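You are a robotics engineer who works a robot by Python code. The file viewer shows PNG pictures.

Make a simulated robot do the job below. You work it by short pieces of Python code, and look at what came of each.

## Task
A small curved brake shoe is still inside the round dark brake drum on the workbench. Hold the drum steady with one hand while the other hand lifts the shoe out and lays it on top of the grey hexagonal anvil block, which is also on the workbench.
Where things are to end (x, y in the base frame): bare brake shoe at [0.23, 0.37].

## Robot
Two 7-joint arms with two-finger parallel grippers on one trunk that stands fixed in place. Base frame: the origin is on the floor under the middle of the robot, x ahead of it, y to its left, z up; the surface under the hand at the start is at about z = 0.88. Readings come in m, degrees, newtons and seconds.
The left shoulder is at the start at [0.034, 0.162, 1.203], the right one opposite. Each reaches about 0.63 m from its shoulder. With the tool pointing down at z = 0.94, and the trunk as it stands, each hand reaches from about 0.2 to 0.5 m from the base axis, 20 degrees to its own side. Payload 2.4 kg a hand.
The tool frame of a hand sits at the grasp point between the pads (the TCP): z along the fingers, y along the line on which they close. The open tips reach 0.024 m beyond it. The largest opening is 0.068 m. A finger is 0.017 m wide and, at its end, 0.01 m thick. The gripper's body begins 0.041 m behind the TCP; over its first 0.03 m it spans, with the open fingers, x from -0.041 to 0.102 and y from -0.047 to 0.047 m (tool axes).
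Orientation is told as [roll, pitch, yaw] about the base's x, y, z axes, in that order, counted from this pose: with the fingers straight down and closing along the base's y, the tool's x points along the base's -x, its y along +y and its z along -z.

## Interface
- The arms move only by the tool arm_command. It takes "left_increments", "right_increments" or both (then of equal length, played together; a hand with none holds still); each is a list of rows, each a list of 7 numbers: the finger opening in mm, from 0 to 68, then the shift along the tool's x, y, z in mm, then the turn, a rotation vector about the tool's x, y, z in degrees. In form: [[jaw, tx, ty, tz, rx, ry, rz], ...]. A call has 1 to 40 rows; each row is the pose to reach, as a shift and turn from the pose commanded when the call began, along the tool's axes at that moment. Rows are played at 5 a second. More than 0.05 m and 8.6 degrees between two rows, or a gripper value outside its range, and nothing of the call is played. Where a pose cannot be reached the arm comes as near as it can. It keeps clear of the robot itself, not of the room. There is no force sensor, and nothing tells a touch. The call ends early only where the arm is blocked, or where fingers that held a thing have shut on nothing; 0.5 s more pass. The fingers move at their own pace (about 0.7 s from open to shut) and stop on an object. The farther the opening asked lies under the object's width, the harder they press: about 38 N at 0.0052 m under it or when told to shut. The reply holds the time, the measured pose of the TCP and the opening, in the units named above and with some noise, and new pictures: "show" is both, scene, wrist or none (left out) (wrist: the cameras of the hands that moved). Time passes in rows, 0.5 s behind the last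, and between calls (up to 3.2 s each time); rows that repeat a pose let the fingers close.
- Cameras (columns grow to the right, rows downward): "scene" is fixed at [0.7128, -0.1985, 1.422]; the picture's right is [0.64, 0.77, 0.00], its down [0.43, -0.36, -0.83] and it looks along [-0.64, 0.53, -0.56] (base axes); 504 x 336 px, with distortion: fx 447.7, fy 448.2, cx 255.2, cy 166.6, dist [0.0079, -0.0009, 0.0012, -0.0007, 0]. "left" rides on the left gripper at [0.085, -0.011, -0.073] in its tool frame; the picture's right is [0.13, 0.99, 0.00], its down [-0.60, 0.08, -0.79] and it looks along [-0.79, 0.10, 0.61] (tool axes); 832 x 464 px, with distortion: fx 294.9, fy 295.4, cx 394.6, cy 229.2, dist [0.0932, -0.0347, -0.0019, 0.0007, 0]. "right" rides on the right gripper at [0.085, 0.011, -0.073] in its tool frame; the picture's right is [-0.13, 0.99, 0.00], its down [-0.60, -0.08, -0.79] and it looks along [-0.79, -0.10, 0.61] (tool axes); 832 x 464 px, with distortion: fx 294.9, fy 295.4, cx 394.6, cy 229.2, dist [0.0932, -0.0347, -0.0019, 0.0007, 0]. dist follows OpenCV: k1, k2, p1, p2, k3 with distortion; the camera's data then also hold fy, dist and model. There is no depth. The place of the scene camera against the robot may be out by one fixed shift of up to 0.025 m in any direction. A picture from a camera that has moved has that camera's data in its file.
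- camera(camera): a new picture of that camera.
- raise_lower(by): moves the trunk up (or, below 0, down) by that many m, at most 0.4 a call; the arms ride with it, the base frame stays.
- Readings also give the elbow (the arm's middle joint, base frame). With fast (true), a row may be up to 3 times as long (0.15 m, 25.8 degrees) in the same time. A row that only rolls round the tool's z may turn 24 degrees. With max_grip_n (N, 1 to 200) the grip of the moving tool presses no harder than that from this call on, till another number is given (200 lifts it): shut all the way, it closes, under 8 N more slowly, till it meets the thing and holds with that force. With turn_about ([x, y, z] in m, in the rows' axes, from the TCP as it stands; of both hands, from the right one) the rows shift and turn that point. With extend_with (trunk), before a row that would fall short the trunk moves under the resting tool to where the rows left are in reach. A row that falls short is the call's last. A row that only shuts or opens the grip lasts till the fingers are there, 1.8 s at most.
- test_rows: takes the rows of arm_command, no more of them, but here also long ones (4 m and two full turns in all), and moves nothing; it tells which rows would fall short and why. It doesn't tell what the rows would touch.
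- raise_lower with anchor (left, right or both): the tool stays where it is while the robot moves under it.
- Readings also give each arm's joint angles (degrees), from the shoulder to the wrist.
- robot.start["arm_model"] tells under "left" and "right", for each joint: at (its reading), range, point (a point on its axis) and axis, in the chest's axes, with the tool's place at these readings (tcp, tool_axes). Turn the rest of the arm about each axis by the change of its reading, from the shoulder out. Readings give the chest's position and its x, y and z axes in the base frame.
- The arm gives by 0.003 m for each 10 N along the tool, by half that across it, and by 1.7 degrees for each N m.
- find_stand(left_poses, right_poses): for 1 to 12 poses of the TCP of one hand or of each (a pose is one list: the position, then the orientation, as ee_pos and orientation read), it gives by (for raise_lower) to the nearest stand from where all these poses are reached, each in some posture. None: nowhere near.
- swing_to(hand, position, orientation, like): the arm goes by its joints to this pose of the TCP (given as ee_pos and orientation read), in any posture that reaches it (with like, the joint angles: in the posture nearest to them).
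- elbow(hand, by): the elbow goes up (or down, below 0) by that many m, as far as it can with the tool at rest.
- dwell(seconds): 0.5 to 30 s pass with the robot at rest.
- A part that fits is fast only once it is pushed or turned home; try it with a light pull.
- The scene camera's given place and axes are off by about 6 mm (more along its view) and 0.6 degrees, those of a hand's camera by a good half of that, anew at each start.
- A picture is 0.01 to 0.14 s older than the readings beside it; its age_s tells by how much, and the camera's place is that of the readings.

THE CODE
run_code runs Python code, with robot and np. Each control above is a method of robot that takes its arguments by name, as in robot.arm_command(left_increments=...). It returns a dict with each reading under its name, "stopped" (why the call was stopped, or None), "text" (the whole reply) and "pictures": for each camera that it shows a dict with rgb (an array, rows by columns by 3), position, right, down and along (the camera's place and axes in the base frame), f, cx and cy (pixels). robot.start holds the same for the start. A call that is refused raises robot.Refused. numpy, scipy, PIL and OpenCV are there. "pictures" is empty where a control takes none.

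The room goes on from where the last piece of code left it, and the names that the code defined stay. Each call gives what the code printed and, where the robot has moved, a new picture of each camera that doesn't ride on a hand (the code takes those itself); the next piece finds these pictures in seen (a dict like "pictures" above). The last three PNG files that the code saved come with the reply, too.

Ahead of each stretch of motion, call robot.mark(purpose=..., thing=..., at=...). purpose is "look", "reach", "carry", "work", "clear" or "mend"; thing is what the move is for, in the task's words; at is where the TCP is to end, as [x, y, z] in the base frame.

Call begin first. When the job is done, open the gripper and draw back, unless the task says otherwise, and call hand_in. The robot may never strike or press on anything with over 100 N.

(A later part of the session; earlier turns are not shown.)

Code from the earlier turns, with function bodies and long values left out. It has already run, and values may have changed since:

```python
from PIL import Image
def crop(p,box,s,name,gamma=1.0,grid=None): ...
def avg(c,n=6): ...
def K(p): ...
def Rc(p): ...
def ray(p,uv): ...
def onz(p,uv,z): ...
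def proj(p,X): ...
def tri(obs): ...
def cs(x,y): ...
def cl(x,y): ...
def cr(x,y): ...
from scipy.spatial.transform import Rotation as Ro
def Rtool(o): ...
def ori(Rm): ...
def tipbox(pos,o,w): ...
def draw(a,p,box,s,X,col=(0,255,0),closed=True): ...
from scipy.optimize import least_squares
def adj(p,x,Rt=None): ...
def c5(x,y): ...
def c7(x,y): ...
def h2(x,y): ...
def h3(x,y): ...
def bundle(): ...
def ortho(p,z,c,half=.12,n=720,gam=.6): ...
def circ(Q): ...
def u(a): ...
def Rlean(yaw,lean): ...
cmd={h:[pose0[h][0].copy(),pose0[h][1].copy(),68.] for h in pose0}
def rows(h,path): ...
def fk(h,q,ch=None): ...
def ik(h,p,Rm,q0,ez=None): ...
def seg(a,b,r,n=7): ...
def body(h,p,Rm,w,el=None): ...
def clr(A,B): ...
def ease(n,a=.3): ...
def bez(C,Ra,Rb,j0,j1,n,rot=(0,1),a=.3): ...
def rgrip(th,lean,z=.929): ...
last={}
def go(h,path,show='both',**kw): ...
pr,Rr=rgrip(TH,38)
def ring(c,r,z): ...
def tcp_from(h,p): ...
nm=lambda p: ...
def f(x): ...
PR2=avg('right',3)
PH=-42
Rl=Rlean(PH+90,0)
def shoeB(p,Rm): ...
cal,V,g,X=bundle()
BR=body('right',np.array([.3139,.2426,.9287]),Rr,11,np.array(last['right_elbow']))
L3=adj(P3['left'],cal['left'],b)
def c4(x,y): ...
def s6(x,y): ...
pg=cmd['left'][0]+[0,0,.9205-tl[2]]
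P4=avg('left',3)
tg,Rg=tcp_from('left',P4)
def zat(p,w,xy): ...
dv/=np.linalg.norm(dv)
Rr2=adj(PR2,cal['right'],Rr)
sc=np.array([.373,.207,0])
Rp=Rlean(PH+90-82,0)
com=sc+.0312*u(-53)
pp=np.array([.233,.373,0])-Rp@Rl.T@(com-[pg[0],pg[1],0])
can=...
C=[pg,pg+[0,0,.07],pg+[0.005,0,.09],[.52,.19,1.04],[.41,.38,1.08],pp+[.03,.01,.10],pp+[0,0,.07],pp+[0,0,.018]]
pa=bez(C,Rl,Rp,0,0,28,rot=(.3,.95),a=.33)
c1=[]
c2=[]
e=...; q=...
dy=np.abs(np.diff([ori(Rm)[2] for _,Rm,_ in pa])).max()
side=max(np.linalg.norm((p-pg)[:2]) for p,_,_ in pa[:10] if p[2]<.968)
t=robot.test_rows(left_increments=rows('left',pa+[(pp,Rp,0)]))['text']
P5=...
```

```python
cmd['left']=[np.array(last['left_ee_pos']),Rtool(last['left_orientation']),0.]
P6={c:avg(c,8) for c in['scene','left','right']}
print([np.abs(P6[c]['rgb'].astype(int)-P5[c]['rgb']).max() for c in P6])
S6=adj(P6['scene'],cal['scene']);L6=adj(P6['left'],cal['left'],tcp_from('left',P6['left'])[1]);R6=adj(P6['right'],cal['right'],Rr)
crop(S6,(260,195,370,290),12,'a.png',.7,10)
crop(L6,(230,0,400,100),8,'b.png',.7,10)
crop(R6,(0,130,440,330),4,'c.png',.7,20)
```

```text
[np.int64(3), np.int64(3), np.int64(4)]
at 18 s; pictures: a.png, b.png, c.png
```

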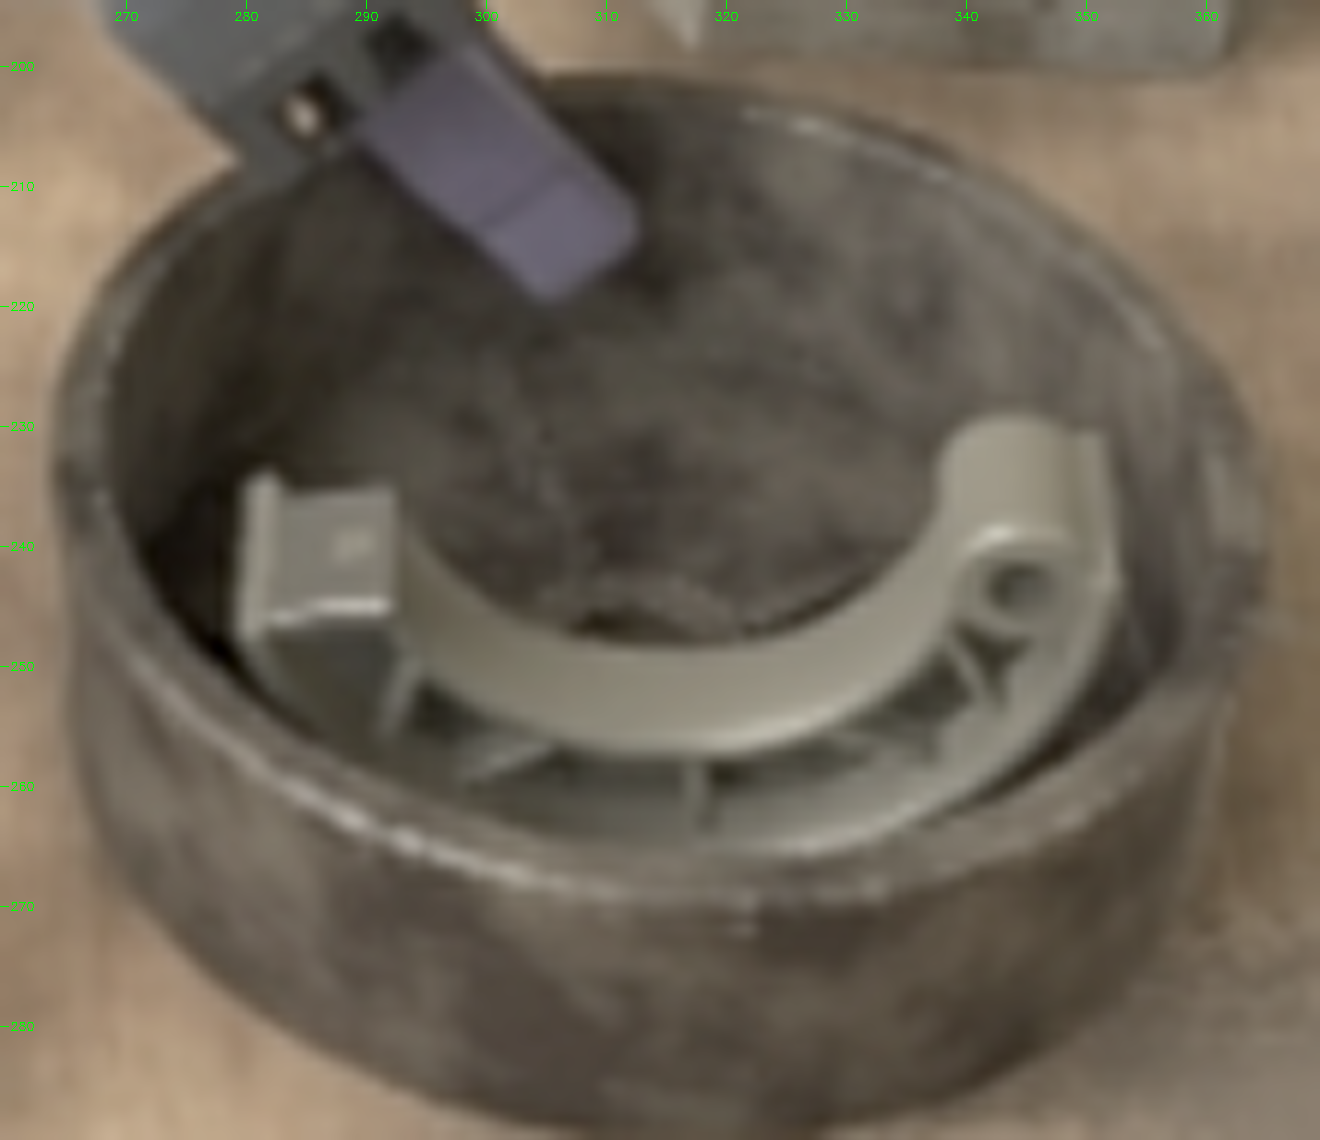

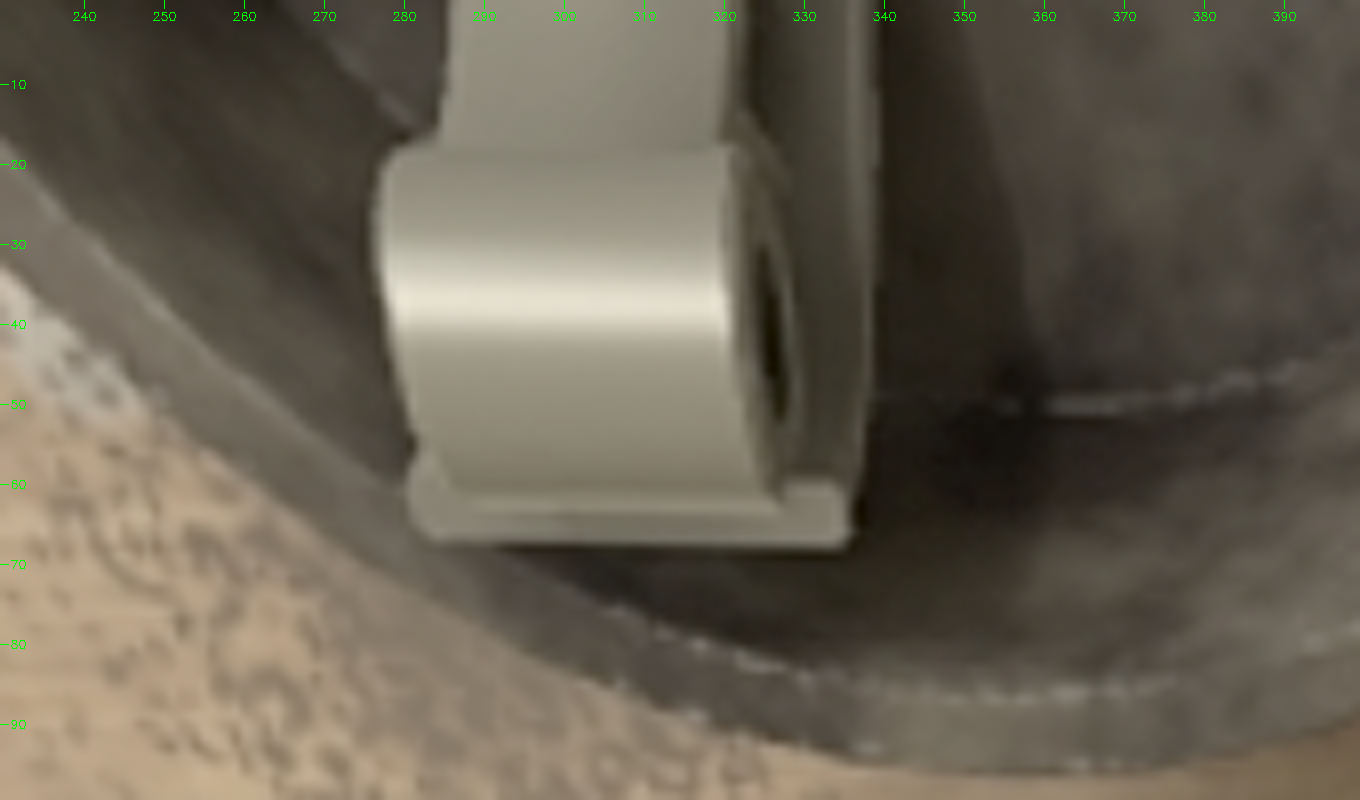

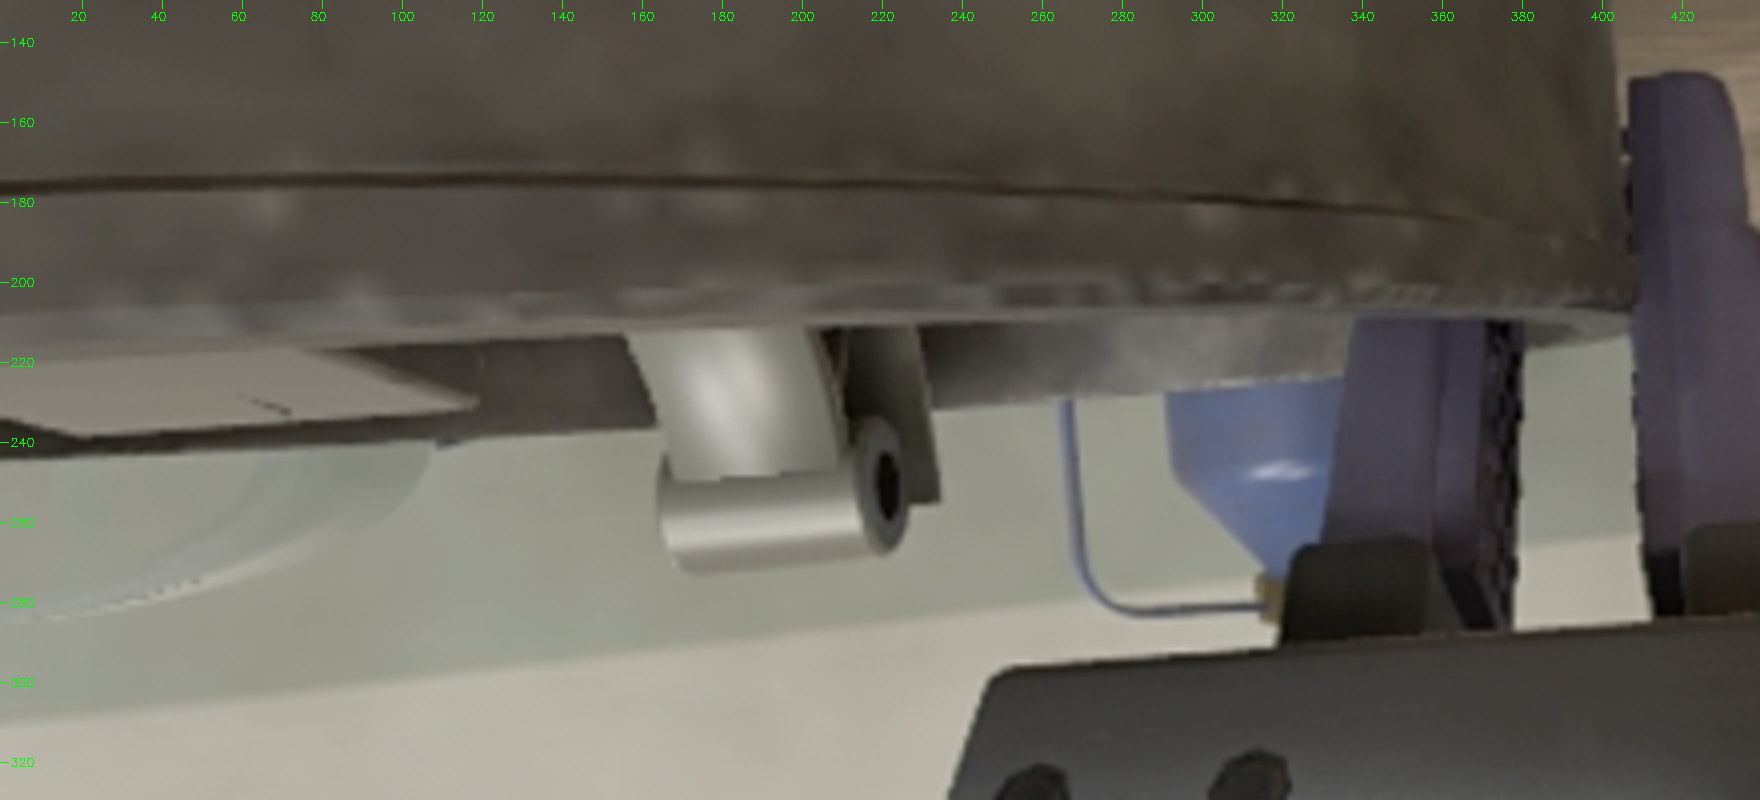

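```python
def a12(x,y): return (260+x/12-.5,195+y/12-.5)
def b8(x,y): return (230+x/8-.5,y/8-.5)
def r4(x,y): return (x/4-.5,130+y/4-.5)
co=circ([onz(V['L'],cl(*w),.9153) for w in[(308,362),(268,450),(254,540),(280,660),(350,780),(450,875),(560,932),(680,955),(795,935)]])[0];print(co)
aA,aE=[np.degrees(np.arctan2(*(X[k][:2]-co[:2])[::-1])) for k in('tipA','tipE')];am=(aA+aE)/2;HA=(aE-aA)/2;print(aA,aE,am)
Rs0=np.stack([u(am),u(am+90),[0,0,1]],1);o0=np.array([co[0],co[1],.9005])
M={k:Rs0.T@(X[k]-o0) for k in['eye','tipE','tipA','endAin','rib3in','rib4in','rib2in']};print(M)
fl=np.array([1,1,-1])
print('tipE-',tri([(S6,a12(1102,430)),(L6,b8(852,547)),(R6,r4(941,502))]),'tipE+',tri([(S6,a12(1119,582)),(L6,b8(422,542))]))
print('eye-',tri([(L6,b8(768,345)),(R6,r4(886,486))]))
ob=[(S6,a12(1017,587),M['eye']),(S6,a12(1112,582),M['tipE']),(S6,a12(1094,432),M['tipE']*fl),(S6,a12(249,636),M['tipA']),(S6,a12(262,472),M['tipA']*fl),(S6,a12(392,610),M['endAin']),(S6,a12(394,492),M['endAin']*fl),(S6,a12(695,757),M['rib3in']),
(L6,b8(768,345),M['eye']*fl),(L6,b8(848,525),M['tipE']*fl),(L6,b8(415,520),M['tipE']),(R6,r4(886,486),M['eye']*fl),(R6,r4(941,502),M['tipE']*fl)]
Rg0=np.stack([[0,0,-1],u(45),u(-45)],1);print(np.linalg.det(Rg0))
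def fs(x):
    Rm=Ro.from_rotvec(x[3:]).as_matrix()@Rg0;return np.concatenate([proj(p,x[:3]+Rm@m)[0]-w for p,w,m in ob])
s=least_squares(fs,[.395,.19,.94,0,0,0],x_scale=.01,loss='soft_l1');os_=s.x[:3];Rs=Ro.from_rotvec(s.x[3:]).as_matrix()@Rg0;print(os_,Rs,s.fun.round(1))
for k in M: print(k,os_+Rs@M[k],os_+Rs@(M[k]*fl))
def arc(r,z,a0=-HA,a1=HA): return np.array([r*u(a)+[0,0,z] for a in np.linspace(a0,a1,30)])
lines=[arc(co[2],.0148),arc(co[2],-.0148),arc(.0355,.0105,a1=60),arc(.0355,-.0105,a1=60)]+[arc(.0088,z,0,360)+M['eye']*[1,1,0] for z in(-.0115,.0115)]
w6=circ([onz(L6,b8(*w),.929) for w in[(30,165),(300,420),(600,605),(900,682),(1200,675)]]+[onz(S6,a12(*w),.929) for w in[(103,450),(200,665),(500,815),(800,848),(1100,735),(1213,550),(1100,290),(800,135)]]);print('drum',w6)
for p,box,sc_,n in[(S6,(260,195,370,290),10,'a.png'),(L6,(230,0,400,100),6,'b.png'),(R6,(0,130,440,330),3,'c.png')]:
    a=crop(p,box,sc_,None,.7,20)
    for l in lines: draw(a,p,box,sc_,os_+l@Rs.T,closed=False)
    Image.fromarray(a).save(n)
```

```text
[0.3775 0.2071 0.0555]
-134.6006958461309 32.38192509330597 -51.10938537641246
{'eye': array([0.0077, 0.0429, 0.0112]), 'tipE': array([0.0062, 0.0541, 0.0148]), 'tipA': array([ 0.0062, -0.0547,  0.0149]), 'endAin': array([ 0.0066, -0.0352,  0.0102]), 'rib3in': array([ 0.0374, -0.    ,  0.0092]), 'rib4in': array([0.0334, 0.0166, 0.008 ]), 'rib2in': array([ 0.0337, -0.0176,  0.0105])}
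tipE- (array([0.4256, 0.243 , 0.9431]), [0.9, 0.6, 0.6]) tipE+ (array([0.4453, 0.2221, 0.9442]), [0.8, 0.8])
eye- (array([0.42  , 0.2324, 0.9396]), [0.0, 0.0])
1.0
[0.3954 0.1943 0.94  ] [[ 0.1001  0.7226  0.6839]
 [ 0.1274  0.6724 -0.7291]
 [-0.9868  0.1601 -0.0247]] [-0.5  0.5 -0.7  1.6 -0.4  0.3 -1.   0.1 -0.7  0.2 -0.1 -0.3  0.4  0.2 -0.5  0.2  0.4 -0.8 -0.2  2.2 -0.3  0.8  0.1 -0.1  0.5  0.2]
eye [0.4348 0.216  0.939 ] [0.4196 0.2323 0.9395]
tipE [0.4453 0.2207 0.9422] [0.425  0.2423 0.9429]
tipA [0.3667 0.1475 0.9247] [0.3463 0.1692 0.9254]
endAin [0.3776 0.1641 0.9276] [0.3637 0.1789 0.9281]
rib3in [0.4055 0.1924 0.9028] [0.3929 0.2058 0.9033]
rib4in [0.4162 0.2039 0.9095] [0.4053 0.2156 0.9099]
rib2in [0.3932 0.1792 0.9036] [0.3789 0.1944 0.9041]
drum (array([0.3798, 0.2099, 0.0721]), np.float64(0.0015605424395244288))
at 18 s; pictures: a.png, b.png, c.png
```

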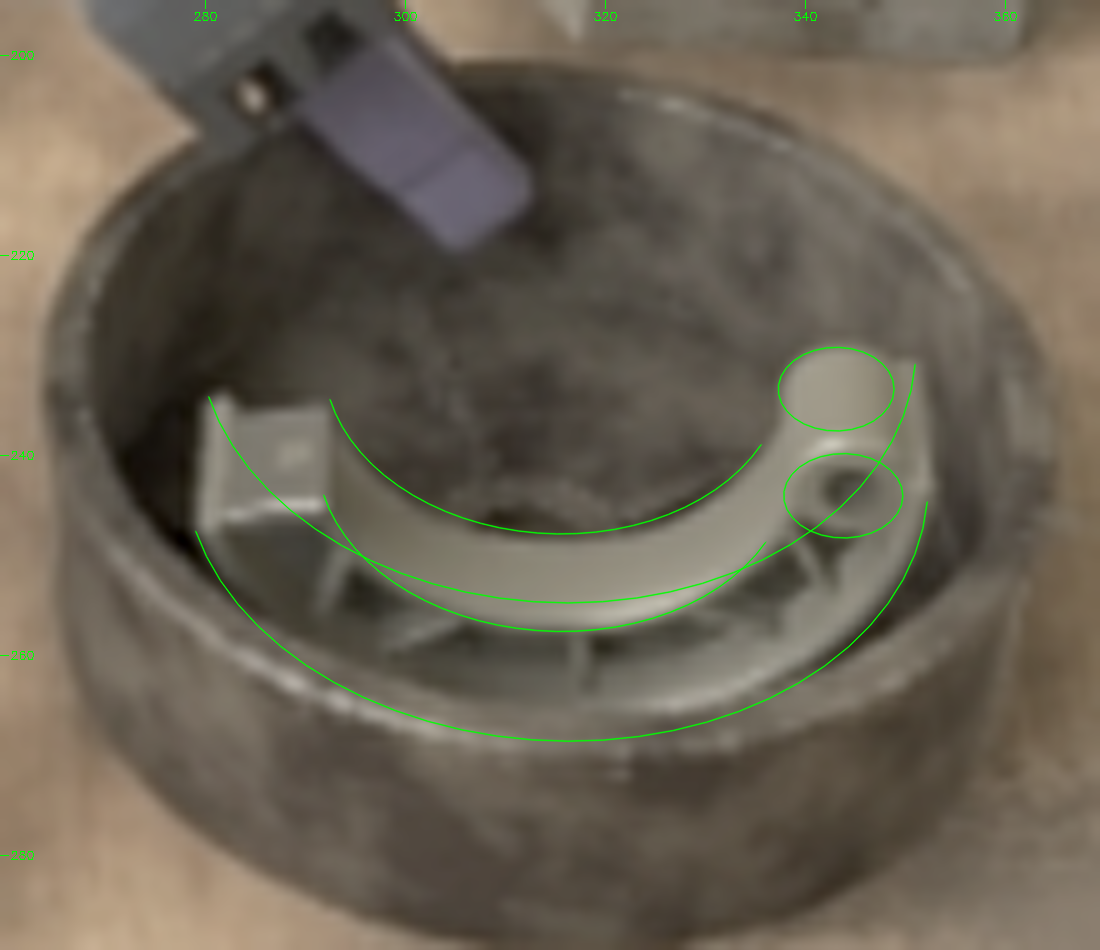

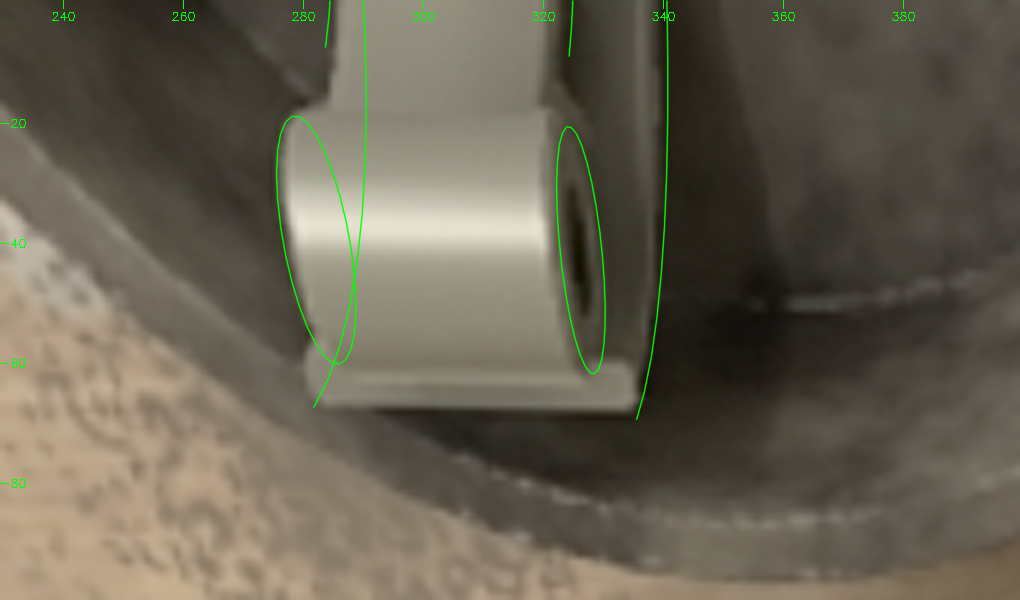

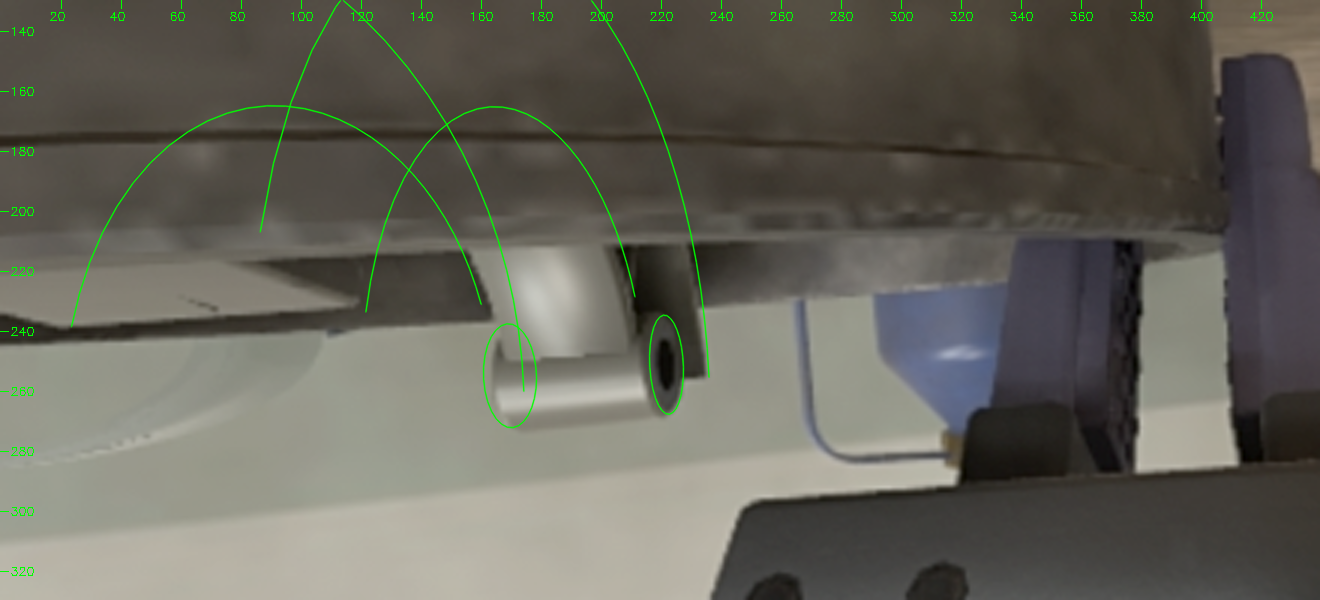

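```python
nv=Rs[:,2]*[1,1,0];nv/=np.linalg.norm(nv);ev=np.cross([0,0,1],nv);up=np.array([0,0,1.]);print(nv,ev)
dc=np.array([.3798,.2099,0])
def Rpick(beta,el):
    b,e=np.radians([beta,el]);t=-(up*np.cos(e)+ev*np.sin(e));z=t*np.cos(b)-nv*np.sin(b);x=nv*np.cos(b)+t*np.sin(b);return np.stack([x,np.cross(z,x),z],1)
def shoe_final(cdir=-136,com=(.234,.374)):
    Rf=np.stack([u(cdir),u(cdir+90),up],1);return np.array([*com,.924+.0148])-.0312*u(cdir),Rf
gc=os_+Rs@(.0455*u(73));print(gc,(gc-dc)@ev,(gc-dc)@nv)
for beta in(10,15,20,25,30):
  for el in(0,6,10):
    Rk=Rpick(beta,el);pk=gc-.016*Rk[:,2]
    print(beta,el,pk,ori(Rk).round(0),robot.test_rows(left_increments=rows('left',[(pk+[0,0,.04],Rk,34),(pk,Rk,34)]))['text'][:130])
of,Rf=shoe_final();gf=of+Rf@(.0455*u(73))
Rk=Rpick(15,0);pk=gc-.016*Rk[:,2]
for cd in(-136,-150):
  of,Rf=shoe_final(cd);gf=of+Rf@(.0455*u(73))
  for Ln in(40,45,50,55,60):
    Rq=Rtool([0,Ln,cd+163]);pq=gf-.016*Rq[:,2]
    print(cd,Ln,pq,Rq[:,2],robot.test_rows(left_increments=rows('left',[(pk+[0,0,.04],Rk,34),(pk,Rk,34),(pk+[0,0,.07],Rk,34),(pq+[0,0,.07],Rq,0),(pq+[0,0,.025],Rq,0),(pq,Rq,0)]))['text'][:200])
```

```text
[ 0.6841 -0.7293 -0.    ] [ 0.7293  0.6841 -0.    ]
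[0.4282 0.2253 0.9338] 0.04582141567757239 0.021909058154330287
10 0 [0.4301 0.2232 0.9496] [  0. -10. 133.] every row is in reach
10 6 [0.4313 0.2244 0.9495] [  6. -10. 132.] every row is in reach
10 10 [0.4321 0.2251 0.9493] [ 10. -10. 131.] every row is in reach
15 0 [0.431  0.2222 0.9493] [  0. -15. 133.] every row is in reach
15 6 [0.4322 0.2234 0.9492] [  6. -15. 132.] every row is in reach
15 10 [0.433  0.2241 0.949 ] [ 10. -15. 131.] every row is in reach
20 0 [0.432  0.2213 0.9488] [  0. -20. 133.] every row is in reach
20 6 [0.4331 0.2224 0.9488] [  6. -20. 131.] every row is in reach
20 10 [0.4339 0.2231 0.9486] [ 11. -20. 130.] left hand would fall short: row 2 (row 2: the arm is stretched; short by 0.02 m and 0.0 degrees; the last pose is in reach with th
25 0 [0.4328 0.2203 0.9483] [  0. -25. 133.] every row is in reach
25 6 [0.4339 0.2214 0.9482] [  7. -25. 130.] left hand would fall short: row 2 (row 2: the arm is stretched; short by 0.021 m and 0.0 degrees; the last pose is in reach with t
25 10 [0.4347 0.2221 0.9481] [ 11. -25. 129.] left hand would fall short: row 1, 2 (row 1: the arm is stretched; short by 0.005 m and 5.0 degrees; the last pose is in reach wit
30 0 [0.4337 0.2194 0.9477] [ -0. -30. 133.] left hand would fall short: row 2 (row 2: the arm would meet the other arm; short by 0.018 m and 0.0 degrees; the last pose is in 
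30 6 [0.4347 0.2204 0.9476] [  7. -30. 130.] left hand would fall short: row 1, 2 (row 1: the arm is stretched; short by 0.005 m and 6.0 degrees; the last pose is in reach wit
30 10 [0.4354 0.2211 0.9475] [ 12. -29. 127.] left hand would fall short: row 1, 2 (row 1: the arm is stretched; short by 0.01 m and 12.0 degrees; the last pose is in reach wit
-136 40 [0.2863 0.3598 0.9511] [-0.5727 -0.2918 -0.766 ] every row is in reach
-136 45 [0.2872 0.3603 0.9501] [-0.63   -0.321  -0.7071] every row is in reach
-136 50 [0.288  0.3607 0.9491] [-0.6826 -0.3478 -0.6428] left hand would fall short: row 5, 6 (row 5: the arm would meet the robot's body; short by 0.022 m and 0.0 degrees; the last pose is in reach with the trunk moved by -0.15 m; with extend_with the robo
-136 55 [0.2888 0.3611 0.948 ] [-0.7299 -0.3719 -0.5736] left hand would fall short: row 4, 5, 6 (row 4: joint 3, 6 at its end (1 is at the shoulder); short by 0.013 m and 8.0 degrees; no clear posture reaches the last pose from here; it does with the tool 
-136 60 [0.2894 0.3614 0.9468] [-0.7716 -0.3932 -0.5   ] left hand would fall short: row 4, 5, 6 (row 4: joint 3, 6 at its end (1 is at the shoulder); short by 0.031 m and 20.0 degrees; no clear posture reaches the last pose from here; it does with the tool
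-150 40 [0.2813 0.3476 0.9511] [-0.6263 -0.1446 -0.766 ] every row is in reach
-150 45 [0.2823 0.3478 0.9501] [-0.689  -0.1591 -0.7071] every row is in reach
-150 50 [0.2832 0.348  0.9491] [-0.7464 -0.1723 -0.6428] every row is in reach
-150 55 [0.284  0.3482 0.948 ] [-0.7982 -0.1843 -0.5736] left hand would fall short: row 4, 6 (row 4: the arm would meet the robot's body; short by 0.007 m and 5.0 degrees; the last pose is in reach with the trunk moved by -0.15 m; with extend_with the robo
-150 60 [0.2848 0.3484 0.9468] [-0.8438 -0.1948 -0.5   ] left hand would fall short: row 4, 5, 6 (row 4: joint 3, 6 at its end (1 is at the shoulder); short by 0.019 m and 15.0 degrees; the last pose is in reach with the trunk moved by -0.15 m; with extend_
at 18 s; pictures: scene
```

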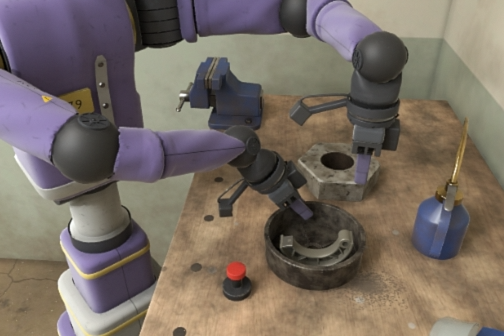

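```python
Rk=Rpick(20,3);pk=gc-.001*nv-.015*Rk[:,2]
hk=pk+[0,0,.035]-.002*ev
path=bez([cmd['left'][0],hk+[0,0,.035],hk],cmd['left'][1],Rk,20,32,16,a=.22)
BR=body('right',np.array([.3139,.2426,.9287]),Rr,11,np.array(last['right_elbow']))
def check(path,shoe=None):
    q=np.array(last['left_joint angles']);c1=[];c2=[];prev=cmd['left'][1];da=0
    for p,Rm,w in path:
        q,e=ik('left',p,Rm,q);B=body('left',p,Rm,max(w,21),fk('left',q)[2][3])
        if shoe is not None: B['s']=np.c_[p+shoe@Rm.T,np.full(len(shoe),.003)]
        c1.append(clr(B,BR));c2.append(clr(B,can));da=max(da,np.degrees(Ro.from_matrix(prev.T@Rm).magnitude()));prev=Rm
    t=robot.test_rows(left_increments=rows('left',path))['text'];print(min(c1),min(c2),round(da,1),q.round(0),t);return t.startswith('every') and da<8.55 and min(c1)[0]>0
if check(path):
    robot.mark(purpose='mend',thing='brake shoe',at=[float(v) for v in pk])
    r=go('left',path,show='none')
    P7={c:avg(c,4) for c in['scene','left','right']};t7,R7=tcp_from('left',P7['left']);print(hk,t7,ori(Rk),ori(R7))
    L7=adj(P7['left'],cal['left'],R7)
    box=(130,0,630,300);a=crop(L7,box,3,None,.7,20)
    for l in lines: draw(a,L7,box,3,os_+l@Rs.T,closed=False)
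    draw(a,L7,box,3,np.array([dc+.0721*u(t)+[0,0,.929] for t in range(-50,150,4)]),(255,255,0),False)
    Image.fromarray(a).save('b.png');crop(L7,box,3,'c.png',.7,20)
```

```text
(0.036, 'c', 'fa') (0.09, 'b', 'can') 7.6 [  89.   24. -102.   44.   91.  -97.  153.] every row is in reach
None clock: 22.4
left_ee_pos: [0.4289, 0.2219, 0.9838]
left_orientation: [3.2, -19.7, 132.2]
left_gripper_width: 0.0311
left_joint angles: [88.0, 26.2, -98.4, 49.4, 87.9, -98.0, 156.2]
left_elbow: [0.257, 0.2439, 1.1823]
right_ee_pos: [0.3136, 0.243, 0.9285]
right_orientation: [0.1, -37.8, 63.1]
right_gripper_width: 0.011
right_joint angles: [74.6, -19.4, -107.6, 66.1, -127.2, 41.1, -138.7]
right_elbow: [0.2354, -0.0584, 1.1292]
left joints allow a turn about the tool's z of: [320.0, -10.0]
trunk travel left (down, up): [-0.419, 0.431]
chest position: [0.0199, 0.0026, 1.2085]
chest axes: [[0.9982, -0.0001, -0.0597], [0.0, 1.0, -0.0022], [0.0597, 0.0022, 0.9982]]
[0.4301 0.2214 0.9829] [0.4302 0.2202 0.9845] [  3.1921 -19.9714 132.0771] [  3.3065 -19.8087 132.105 ]
at 22 s; pictures: scene, b.png, c.png
```

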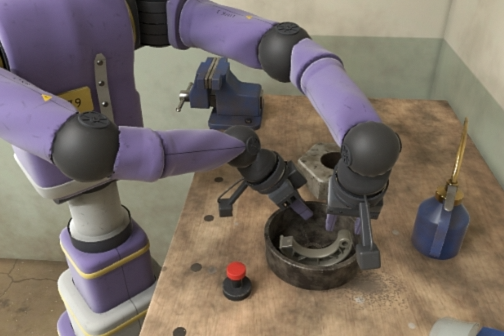

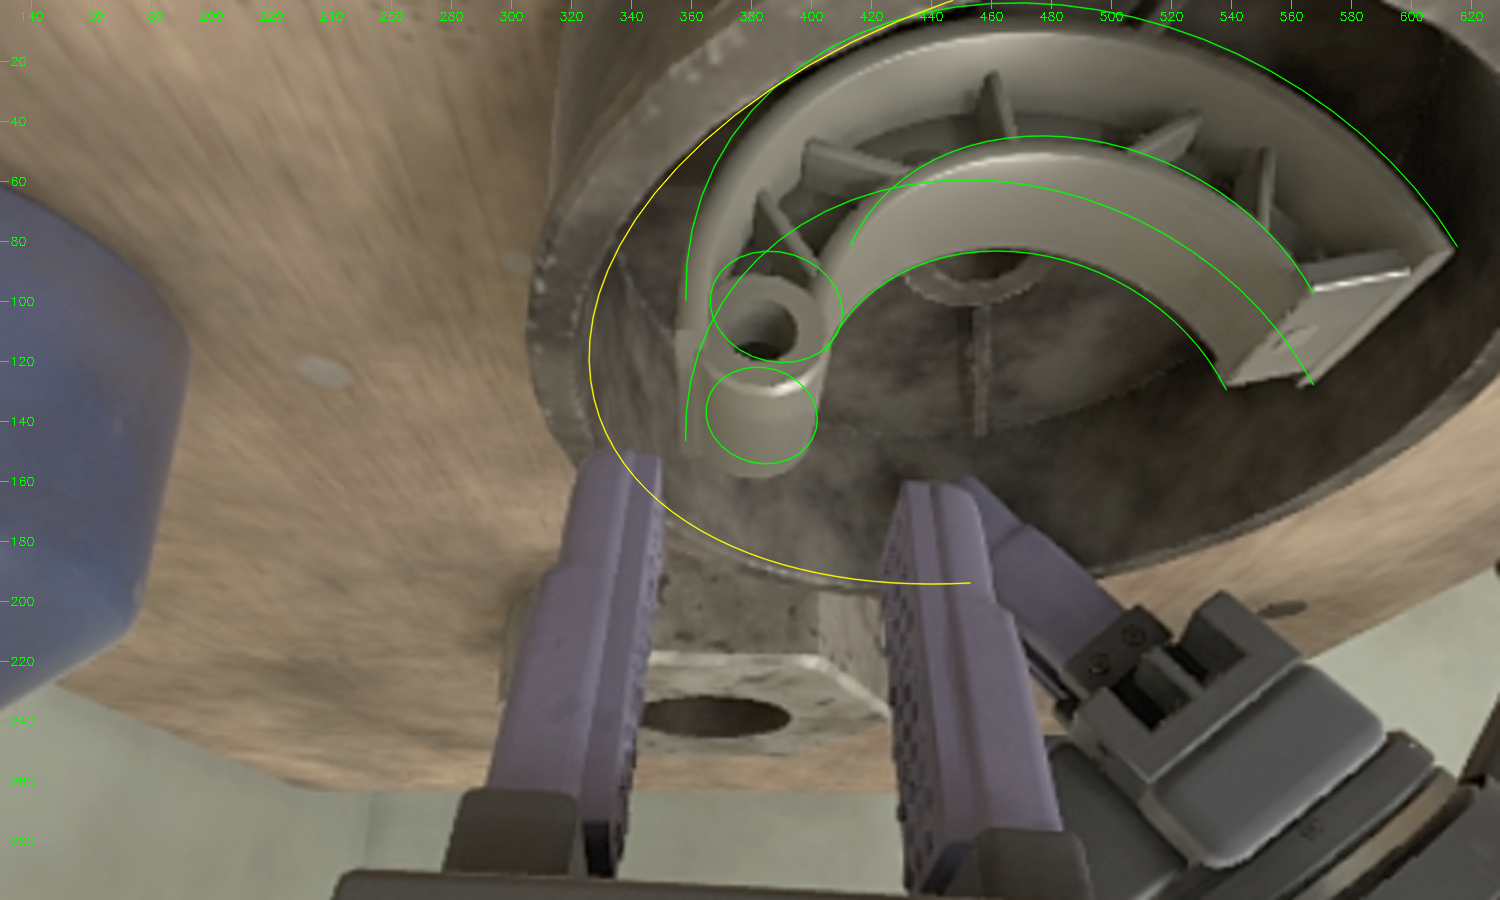

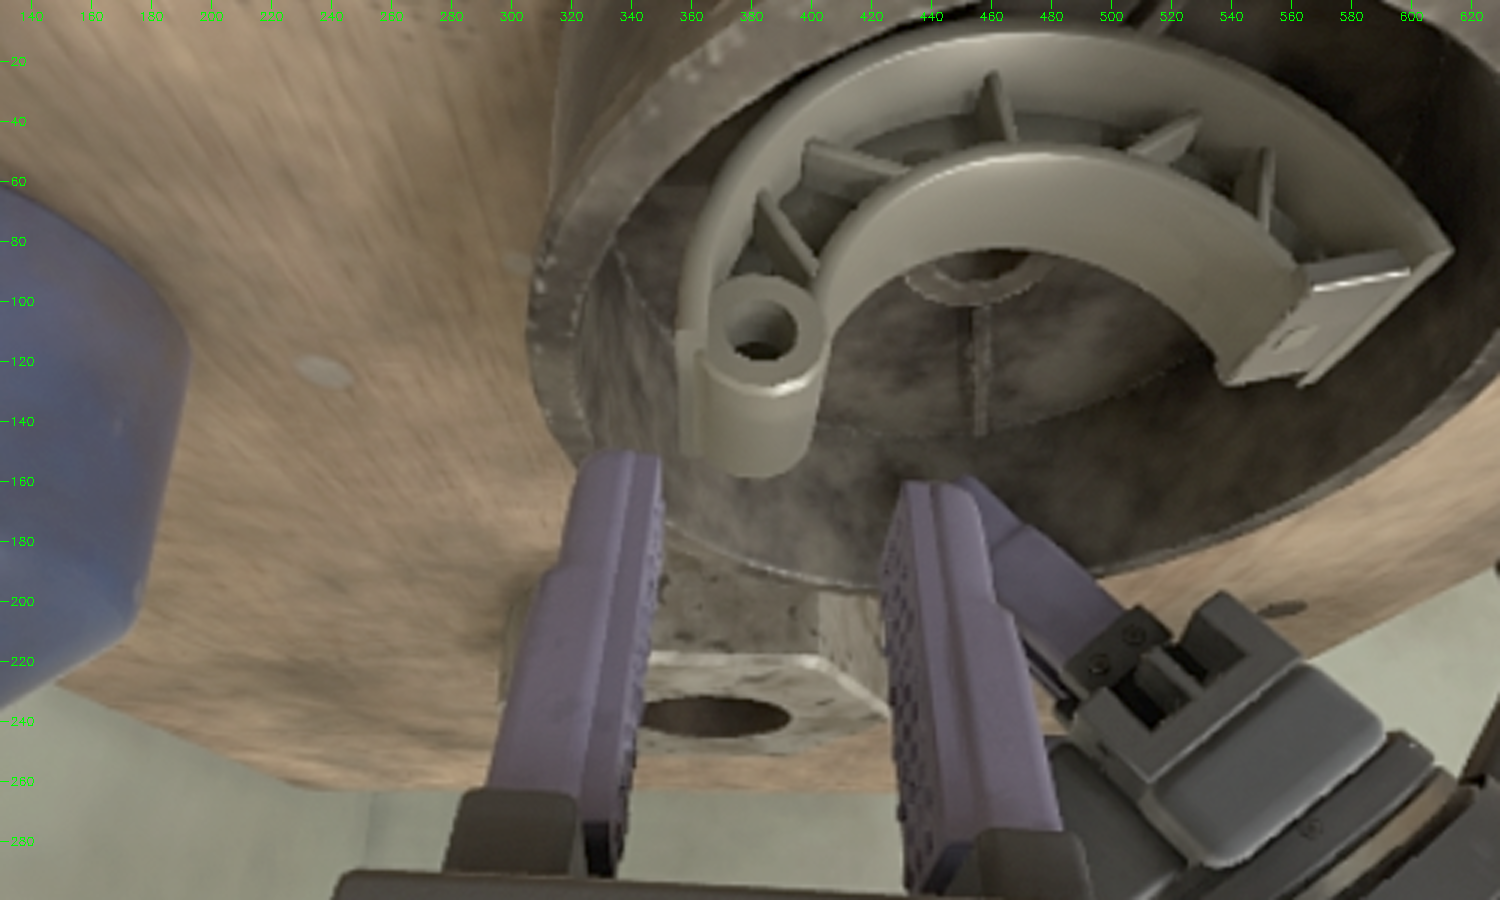

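```python
def l3(x,y): return (130+x/3-.5,y/3-.5)
ob=[(S6,a12(1017,587),'eye',1),(S6,a12(1119,582),'tipE',1),(S6,a12(1102,430),'tipE',-1),(S6,a12(240,638),'tipA',1),(S6,a12(250,478),'tipA',-1),(S6,a12(392,606),'endAin',1),(S6,a12(394,490),'endAin',-1),
(L6,b8(768,345),'eye',-1),(L6,b8(852,547),'tipE',-1),(L6,b8(422,542),'tipE',1),(R6,r4(886,486),'eye',-1),(R6,r4(941,502),'tipE',-1),(R6,r4(478,407),'endAin',-1),
(L7,l3(765,330),'eye',1),(L7,l3(676,331),'tipE',1),(L7,l3(680,452),'tipE',-1),(L7,l3(1453,249),'tipA',1),(L7,l3(1316,381),'tipA',-1),(L7,l3(1310,290),'endAin',1),(L7,l3(1227,386),'endAin',-1)]
eo=[l3(*w) for w in[(685,240),(735,140),(830,55),(1150,40),(1280,100),(1390,185)]]
def mk(x):
    Rm=Ro.from_rotvec(x[3:6]).as_matrix()@Rg0;Rr_,ha,h1,ex,ey,h2__,ax,ay,h3__=x[6:]
    return Rm,{'eye':np.array([ex,ey,h2__]),'tipE':Rr_*u(ha*1000)+[0,0,h1],'tipA':Rr_*u(-ha*1000)+[0,0,h1],'endAin':np.array([ax,ay,h3__])}
def fs(x):
    Rm,m=mk(x);r=[proj(p,x[:3]+Rm@(m[k]*[1,1,s_]))[0]-w for p,w,k,s_ in ob]
    for w in eo:
        o,dd=ray(L7,w);o=Rm.T@(o-x[:3]);dd=Rm.T@dd;q=o+dd*(x[8]-o[2])/dd[2];r.append([(np.linalg.norm(q[:2])-x[6])*1500])
    r.append([(x[6]-.0555)*2000]);return np.concatenate(r)
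s=least_squares(fs,[*os_,0,0,0,.0555,.0835,.0148,.0077,.0429,.0112,.0066,-.0352,.0102],x_scale=.01,loss='soft_l1');print(s.x,s.fun.round(1))
os_=s.x[:3];Rs,M2=mk(s.x);print(Rs);shp=s.x[6:]
def dn(p): return np.array([(p-dc)@ev,(p-dc)@nv,p[2]])
for k in M2: print(k,dn(os_+Rs@M2[k]),dn(os_+Rs@(M2[k]*fl)))
print('centre',dn(os_))
for w in[(840,48),(720,125),(630,212),(588,285),(578,360),(590,425),(700,545),(860,591),(1200,550),(1400,450)]:
    q=dn(onz(L7,l3(*w),.929));print(q,np.linalg.norm(q[:2]))
for w in[(660,455),(902,483)]:
    o,dd=ray(L7,l3(*w));o=R7.T@(o-t7);dd=R7.T@dd;q=o+dd*(.0081-o[0])/dd[0];print(q,dn(t7+R7@q))
print('tcp',dn(t7),dn(hk),'rim z',zat(R6,r4(1150,390),(dc+.076*u(35))[:2]),zat(R6,r4(600,430),(dc+.076*u(0))[:2]))
```

```text
[ 0.3955  0.1952  0.9401  0.1465 -0.0956 -0.0148  0.0555  0.0841  0.0136  0.0081  0.043   0.0093  0.0044 -0.0362  0.0102] [ 0.1 -1.1 -0.1 -0.2 -0.1 -0.4  0.2 -0.5  0.2  0.3 -0.2 -0.8 -0.1 -0.5 -0.3  0.7  0.1  3.3  4.6  2.8 -0.3  0.5  2.2  2.6  0.2 -0.1  0.5 -1.5  1.  -2.5  1.1
 -0.6 -2.5  0.7  0.3 -0.2 -0.1  0.   0.3 -0.2  0.3  0.1  1.8 -0.2 -1.5 -0.9 -0.1]
[[ 0.0962  0.7093  0.6983]
 [ 0.145   0.6841 -0.7148]
 [-0.9847  0.17   -0.0371]]
eye [0.0453 0.0299 0.9391] [0.0449 0.0113 0.9398]
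tipE [0.057  0.0341 0.9434] [0.0564 0.0069 0.9444]
tipA [-0.0517  0.0356  0.9247] [-0.0523  0.0084  0.9257]
endAin [-0.0333  0.032   0.9292] [-0.0337  0.0116  0.93  ]
centre [0.0014 0.0215 0.9401]
[0.0401 0.0598 0.929 ] 0.07205196300995133
[0.0525 0.0496 0.929 ] 0.07223744577318379
[0.0635 0.0362 0.929 ] 0.07311784936364807
[0.0702 0.0227 0.929 ] 0.07381829703551605
[0.0735 0.0062 0.929 ] 0.07375936756313624
[ 0.0734 -0.0114  0.929 ] 0.07427102771472179
[ 0.0529 -0.0561  0.929 ] 0.07717311750387822
[ 0.0109 -0.0781  0.929 ] 0.07885851314370168
[-0.0642 -0.0482  0.929 ] 0.08029363934739282
[-0.0783 -0.0058  0.929 ] 0.07853118887428136
[ 0.0081 -0.0168  0.0248] [0.0592 0.0262 0.9576]
[0.0081 0.016  0.0243] [0.0264 0.0264 0.9598]
tcp [0.0438 0.027  0.9845] [0.0446 0.026  0.9829] rim z [0.4241 0.2773 0.9282] [0.4542 0.2147 0.9288]
at 22 s; pictures: none, as the robot has not moved
```

```python
b0=cmd['left'][0].copy()
def D(e,n,z): return b0+(e*ev+n*nv+z*up)/1000
path=[(D(*d),Rk,32) for d in[(.5,0,-4),(1.2,-1,-11),(1.2,-2,-18),(0,-2,-21.5),(-2.5,-2,-22.5),(-5,-2,-22.5),(-7,-2,-22.5)]]
if check(path+[(D(-3.5,-2,-33),Rk,27)]):
    r=go('left',path,show='none')
    P8={c:avg(c,3) for c in['left','right']};t8,R8=tcp_from('left',P8['left']);print(dn(cmd['left'][0]),dn(t8),ori(R8))
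    L8=adj(P8['left'],cal['left'],R8);crop(L8,(180,0,680,300),3,'c.png',.7,20);crop(P8['right'],(0,130,440,330),4,'b.png',.7,20)
```

```text
(0.024, 'fa', 'fa') (0.085, 'b', 'can') 0.0 [ 84.  23. -99.  42.  87. -94. 153.] every row is in reach
None clock: 24.3
left_ee_pos: [0.4234, 0.2171, 0.9613]
left_orientation: [3.2, -19.7, 132.2]
left_gripper_width: 0.0311
left_joint angles: [85.0, 26.6, -98.2, 51.4, 86.8, -95.6, 158.3]
left_elbow: [0.255, 0.2436, 1.1724]
right_ee_pos: [0.3136, 0.243, 0.9285]
right_orientation: [0.1, -37.8, 63.1]
right_gripper_width: 0.011
right_joint angles: [74.6, -19.4, -107.6, 66.1, -127.2, 41.1, -138.8]
right_elbow: [0.2354, -0.0584, 1.1292]
left joints allow a turn about the tool's z of: [330.0, -10.0]
trunk travel left (down, up): [-0.419, 0.431]
chest position: [0.0198, 0.0026, 1.2085]
chest axes: [[0.9982, -0.0001, -0.0597], [0.0, 1.0, -0.0022], [0.0597, 0.0022, 0.9982]]
[0.0376 0.024  0.9604] [0.0346 0.025  0.962 ] [  3.3165 -19.7348 132.1192]
at 24 s; pictures: scene, c.png, b.png
```

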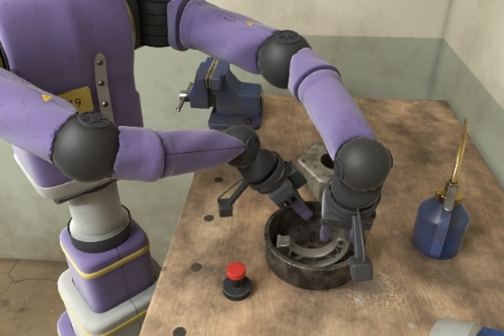

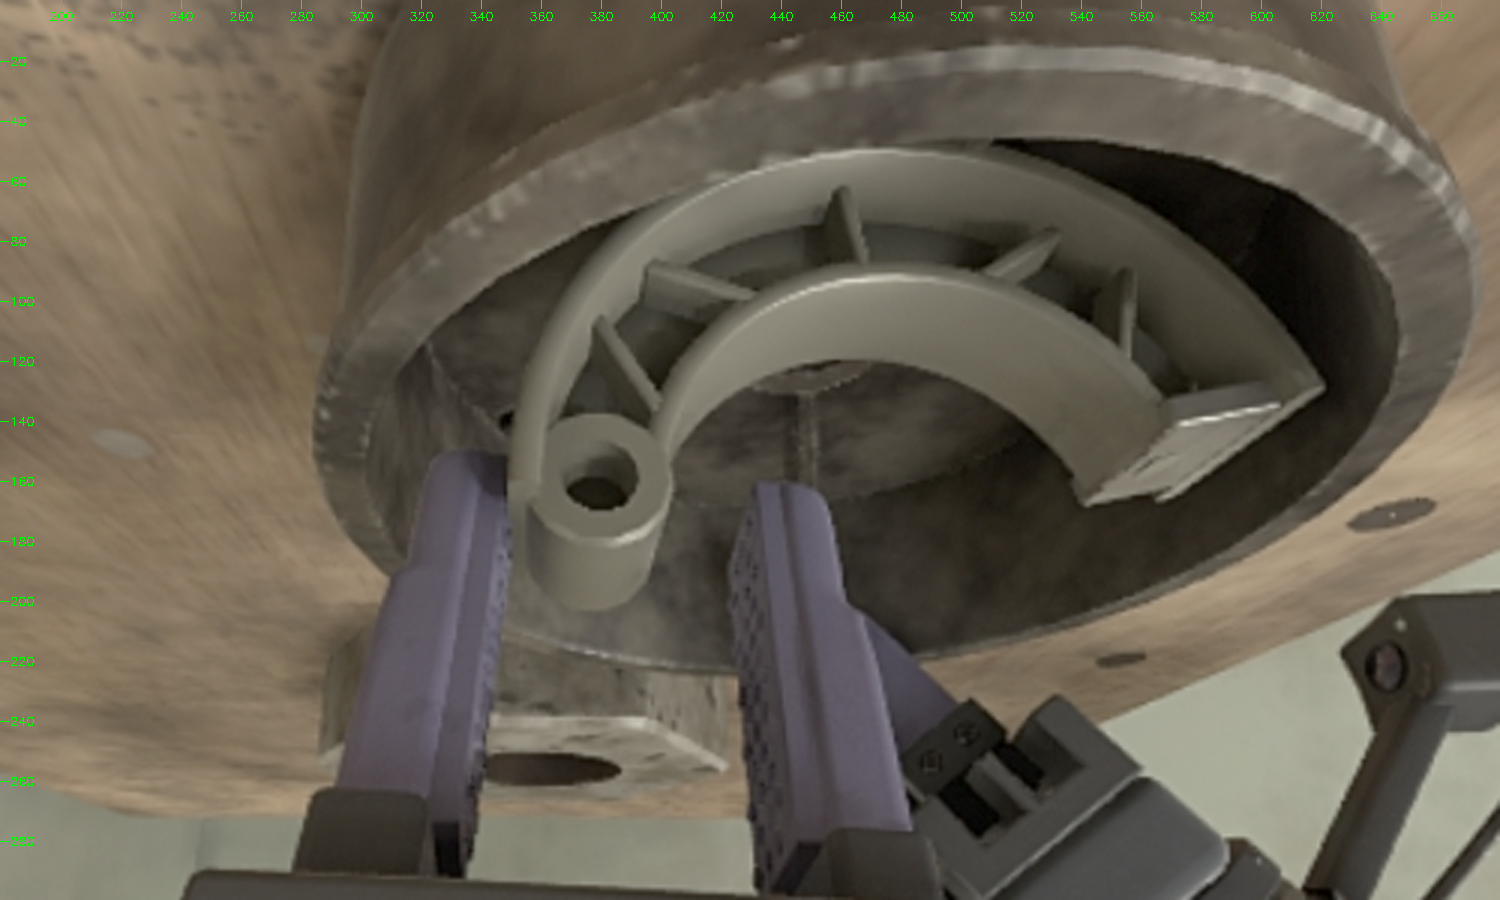

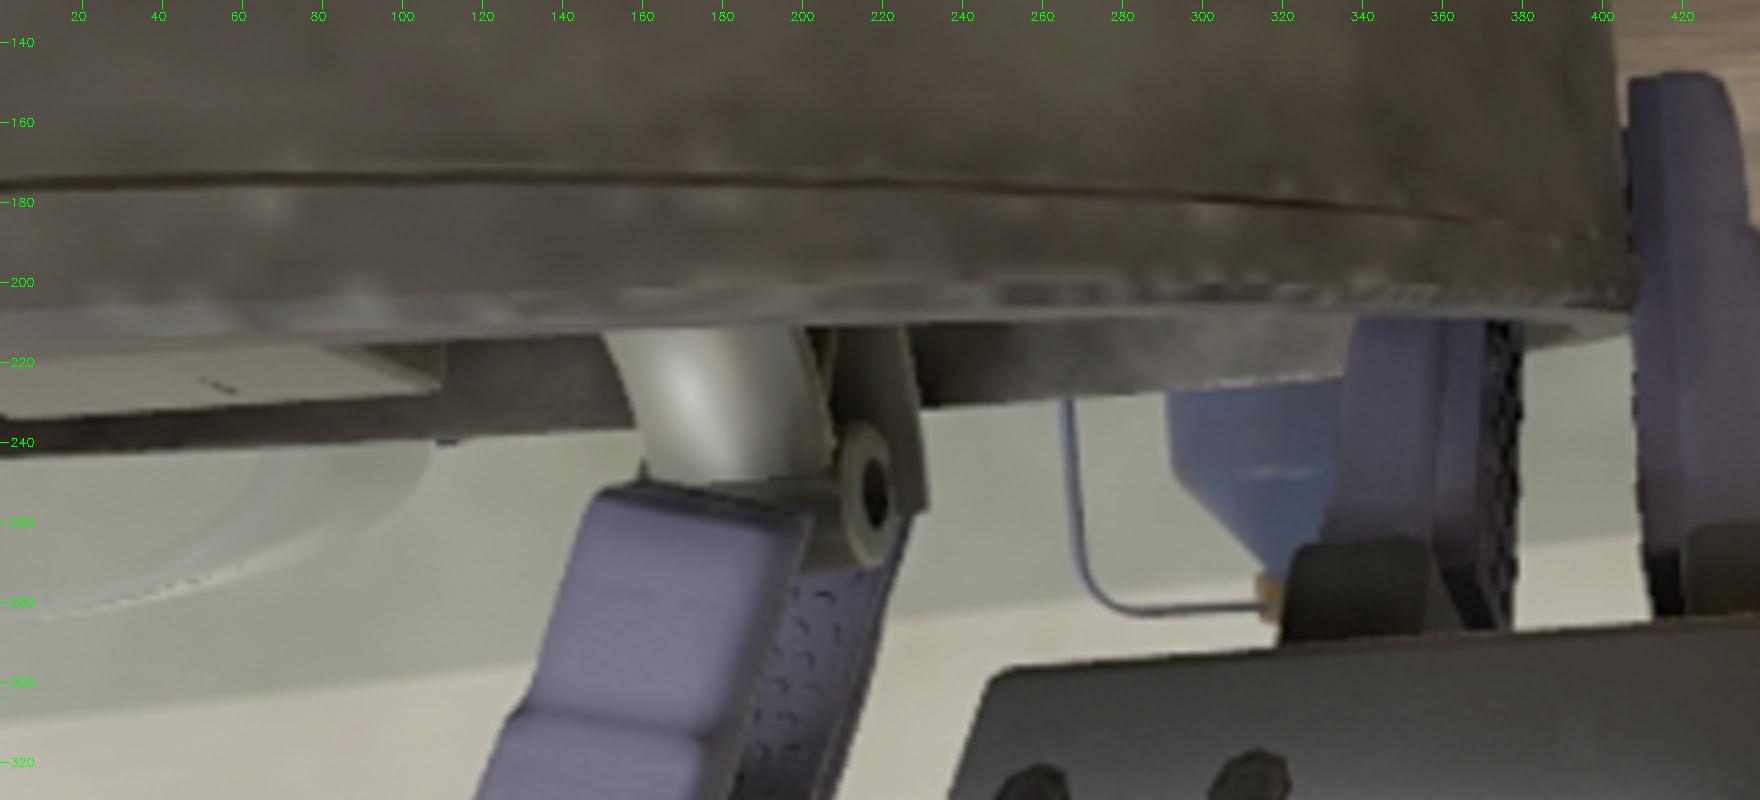

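```python
path=[(D(*d),Rk,w) for d,w in[((-5.5,-2,-23.5),32),((-5,-1.8,-28),32),((-5,-1.6,-33),32),((-4,-1.5,-35.5),32),((-3.5,-1.5,-35.5),27)]]
if check(path):
    r=go('left',path,show='wrist');p=r['pictures']['left'];t8,R8=tcp_from('left',p);print(dn(cmd['left'][0]),dn(t8),ori(R8))
    crop(p,(180,0,680,300),3,'a.png',.7,20)
    if r['stopped'] is None and t8[2]-cmd['left'][0][2]<.0035:
        r=go('left',[(cmd['left'][0],Rk,0)],show='none',max_grip_n=60)
        P9={c:avg(c,3) for c in['left','right','scene']};t9,R9=tcp_from('left',P9['left']);print(dn(t9),ori(R9))
        L9=adj(P9['left'],cal['left'],R9);crop(L9,(180,0,680,300),3,'c.png',.7,20);crop(P9['right'],(0,130,440,330),4,'b.png',.7,20)
```

```text
(0.021, 'fa', 'fa') (0.088, 'b', 'can') 0 [ 83.  22. -98.  41.  87. -94. 152.] every row is in reach
None clock: 26.0
left_ee_pos: [0.426, 0.2184, 0.9475]
left_orientation: [3.3, -19.8, 132.2]
left_gripper_width: 0.027
left_joint angles: [82.9, 24.1, -98.2, 45.4, 86.2, -93.9, 155.2]
left_elbow: [0.2571, 0.2383, 1.163]
right_ee_pos: [0.3137, 0.243, 0.9285]
right_orientation: [0.1, -37.8, 63.1]
right_gripper_width: 0.011
right_joint angles: [74.6, -19.5, -107.5, 66.1, -127.2, 41.1, -138.8]
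right_elbow: [0.2354, -0.0584, 1.1292]
left joints allow a turn about the tool's z of: [320.0, -10.0]
trunk travel left (down, up): [-0.419, 0.431]
chest position: [0.0199, 0.0025, 1.2085]
chest axes: [[0.9982, -0.0001, -0.0597], [0.0, 1.0, -0.0022], [0.0597, 0.0022, 0.9982]]
[0.0411 0.0245 0.9474] [0.0393 0.0267 0.9494] [  3.3227 -19.8571 132.2452]
None clock: 26.9
left_ee_pos: [0.4258, 0.2184, 0.9506]
left_orientation: [4.2, -19.7, 131.7]
left_gripper_width: 0.0218
left_joint angles: [83.2, 24.0, -97.8, 44.7, 86.8, -94.6, 154.2]
left_elbow: [0.2552, 0.2372, 1.1665]
right_ee_pos: [0.3136, 0.2429, 0.9285]
right_orientation: [0.1, -37.8, 63.1]
right_gripper_width: 0.011
right_joint angles: [74.5, -19.6, -107.6, 65.6, -126.9, 40.9, -139.2]
right_elbow: [0.2388, -0.0578, 1.1341]
left joints allow a turn about the tool's z of: [320.0, -10.0]
trunk travel left (down, up): [-0.419, 0.431]
chest position: [0.0185, 0.0023, 1.209]
chest axes: [[0.9983, -0.0001, -0.059], [0.0, 1.0, -0.0018], [0.059, 0.0018, 0.9983]]
[0.0382 0.0255 0.9533] [  4.4145 -19.7266 131.7612]
at 27 s; pictures: scene, a.png, c.png, b.png
```

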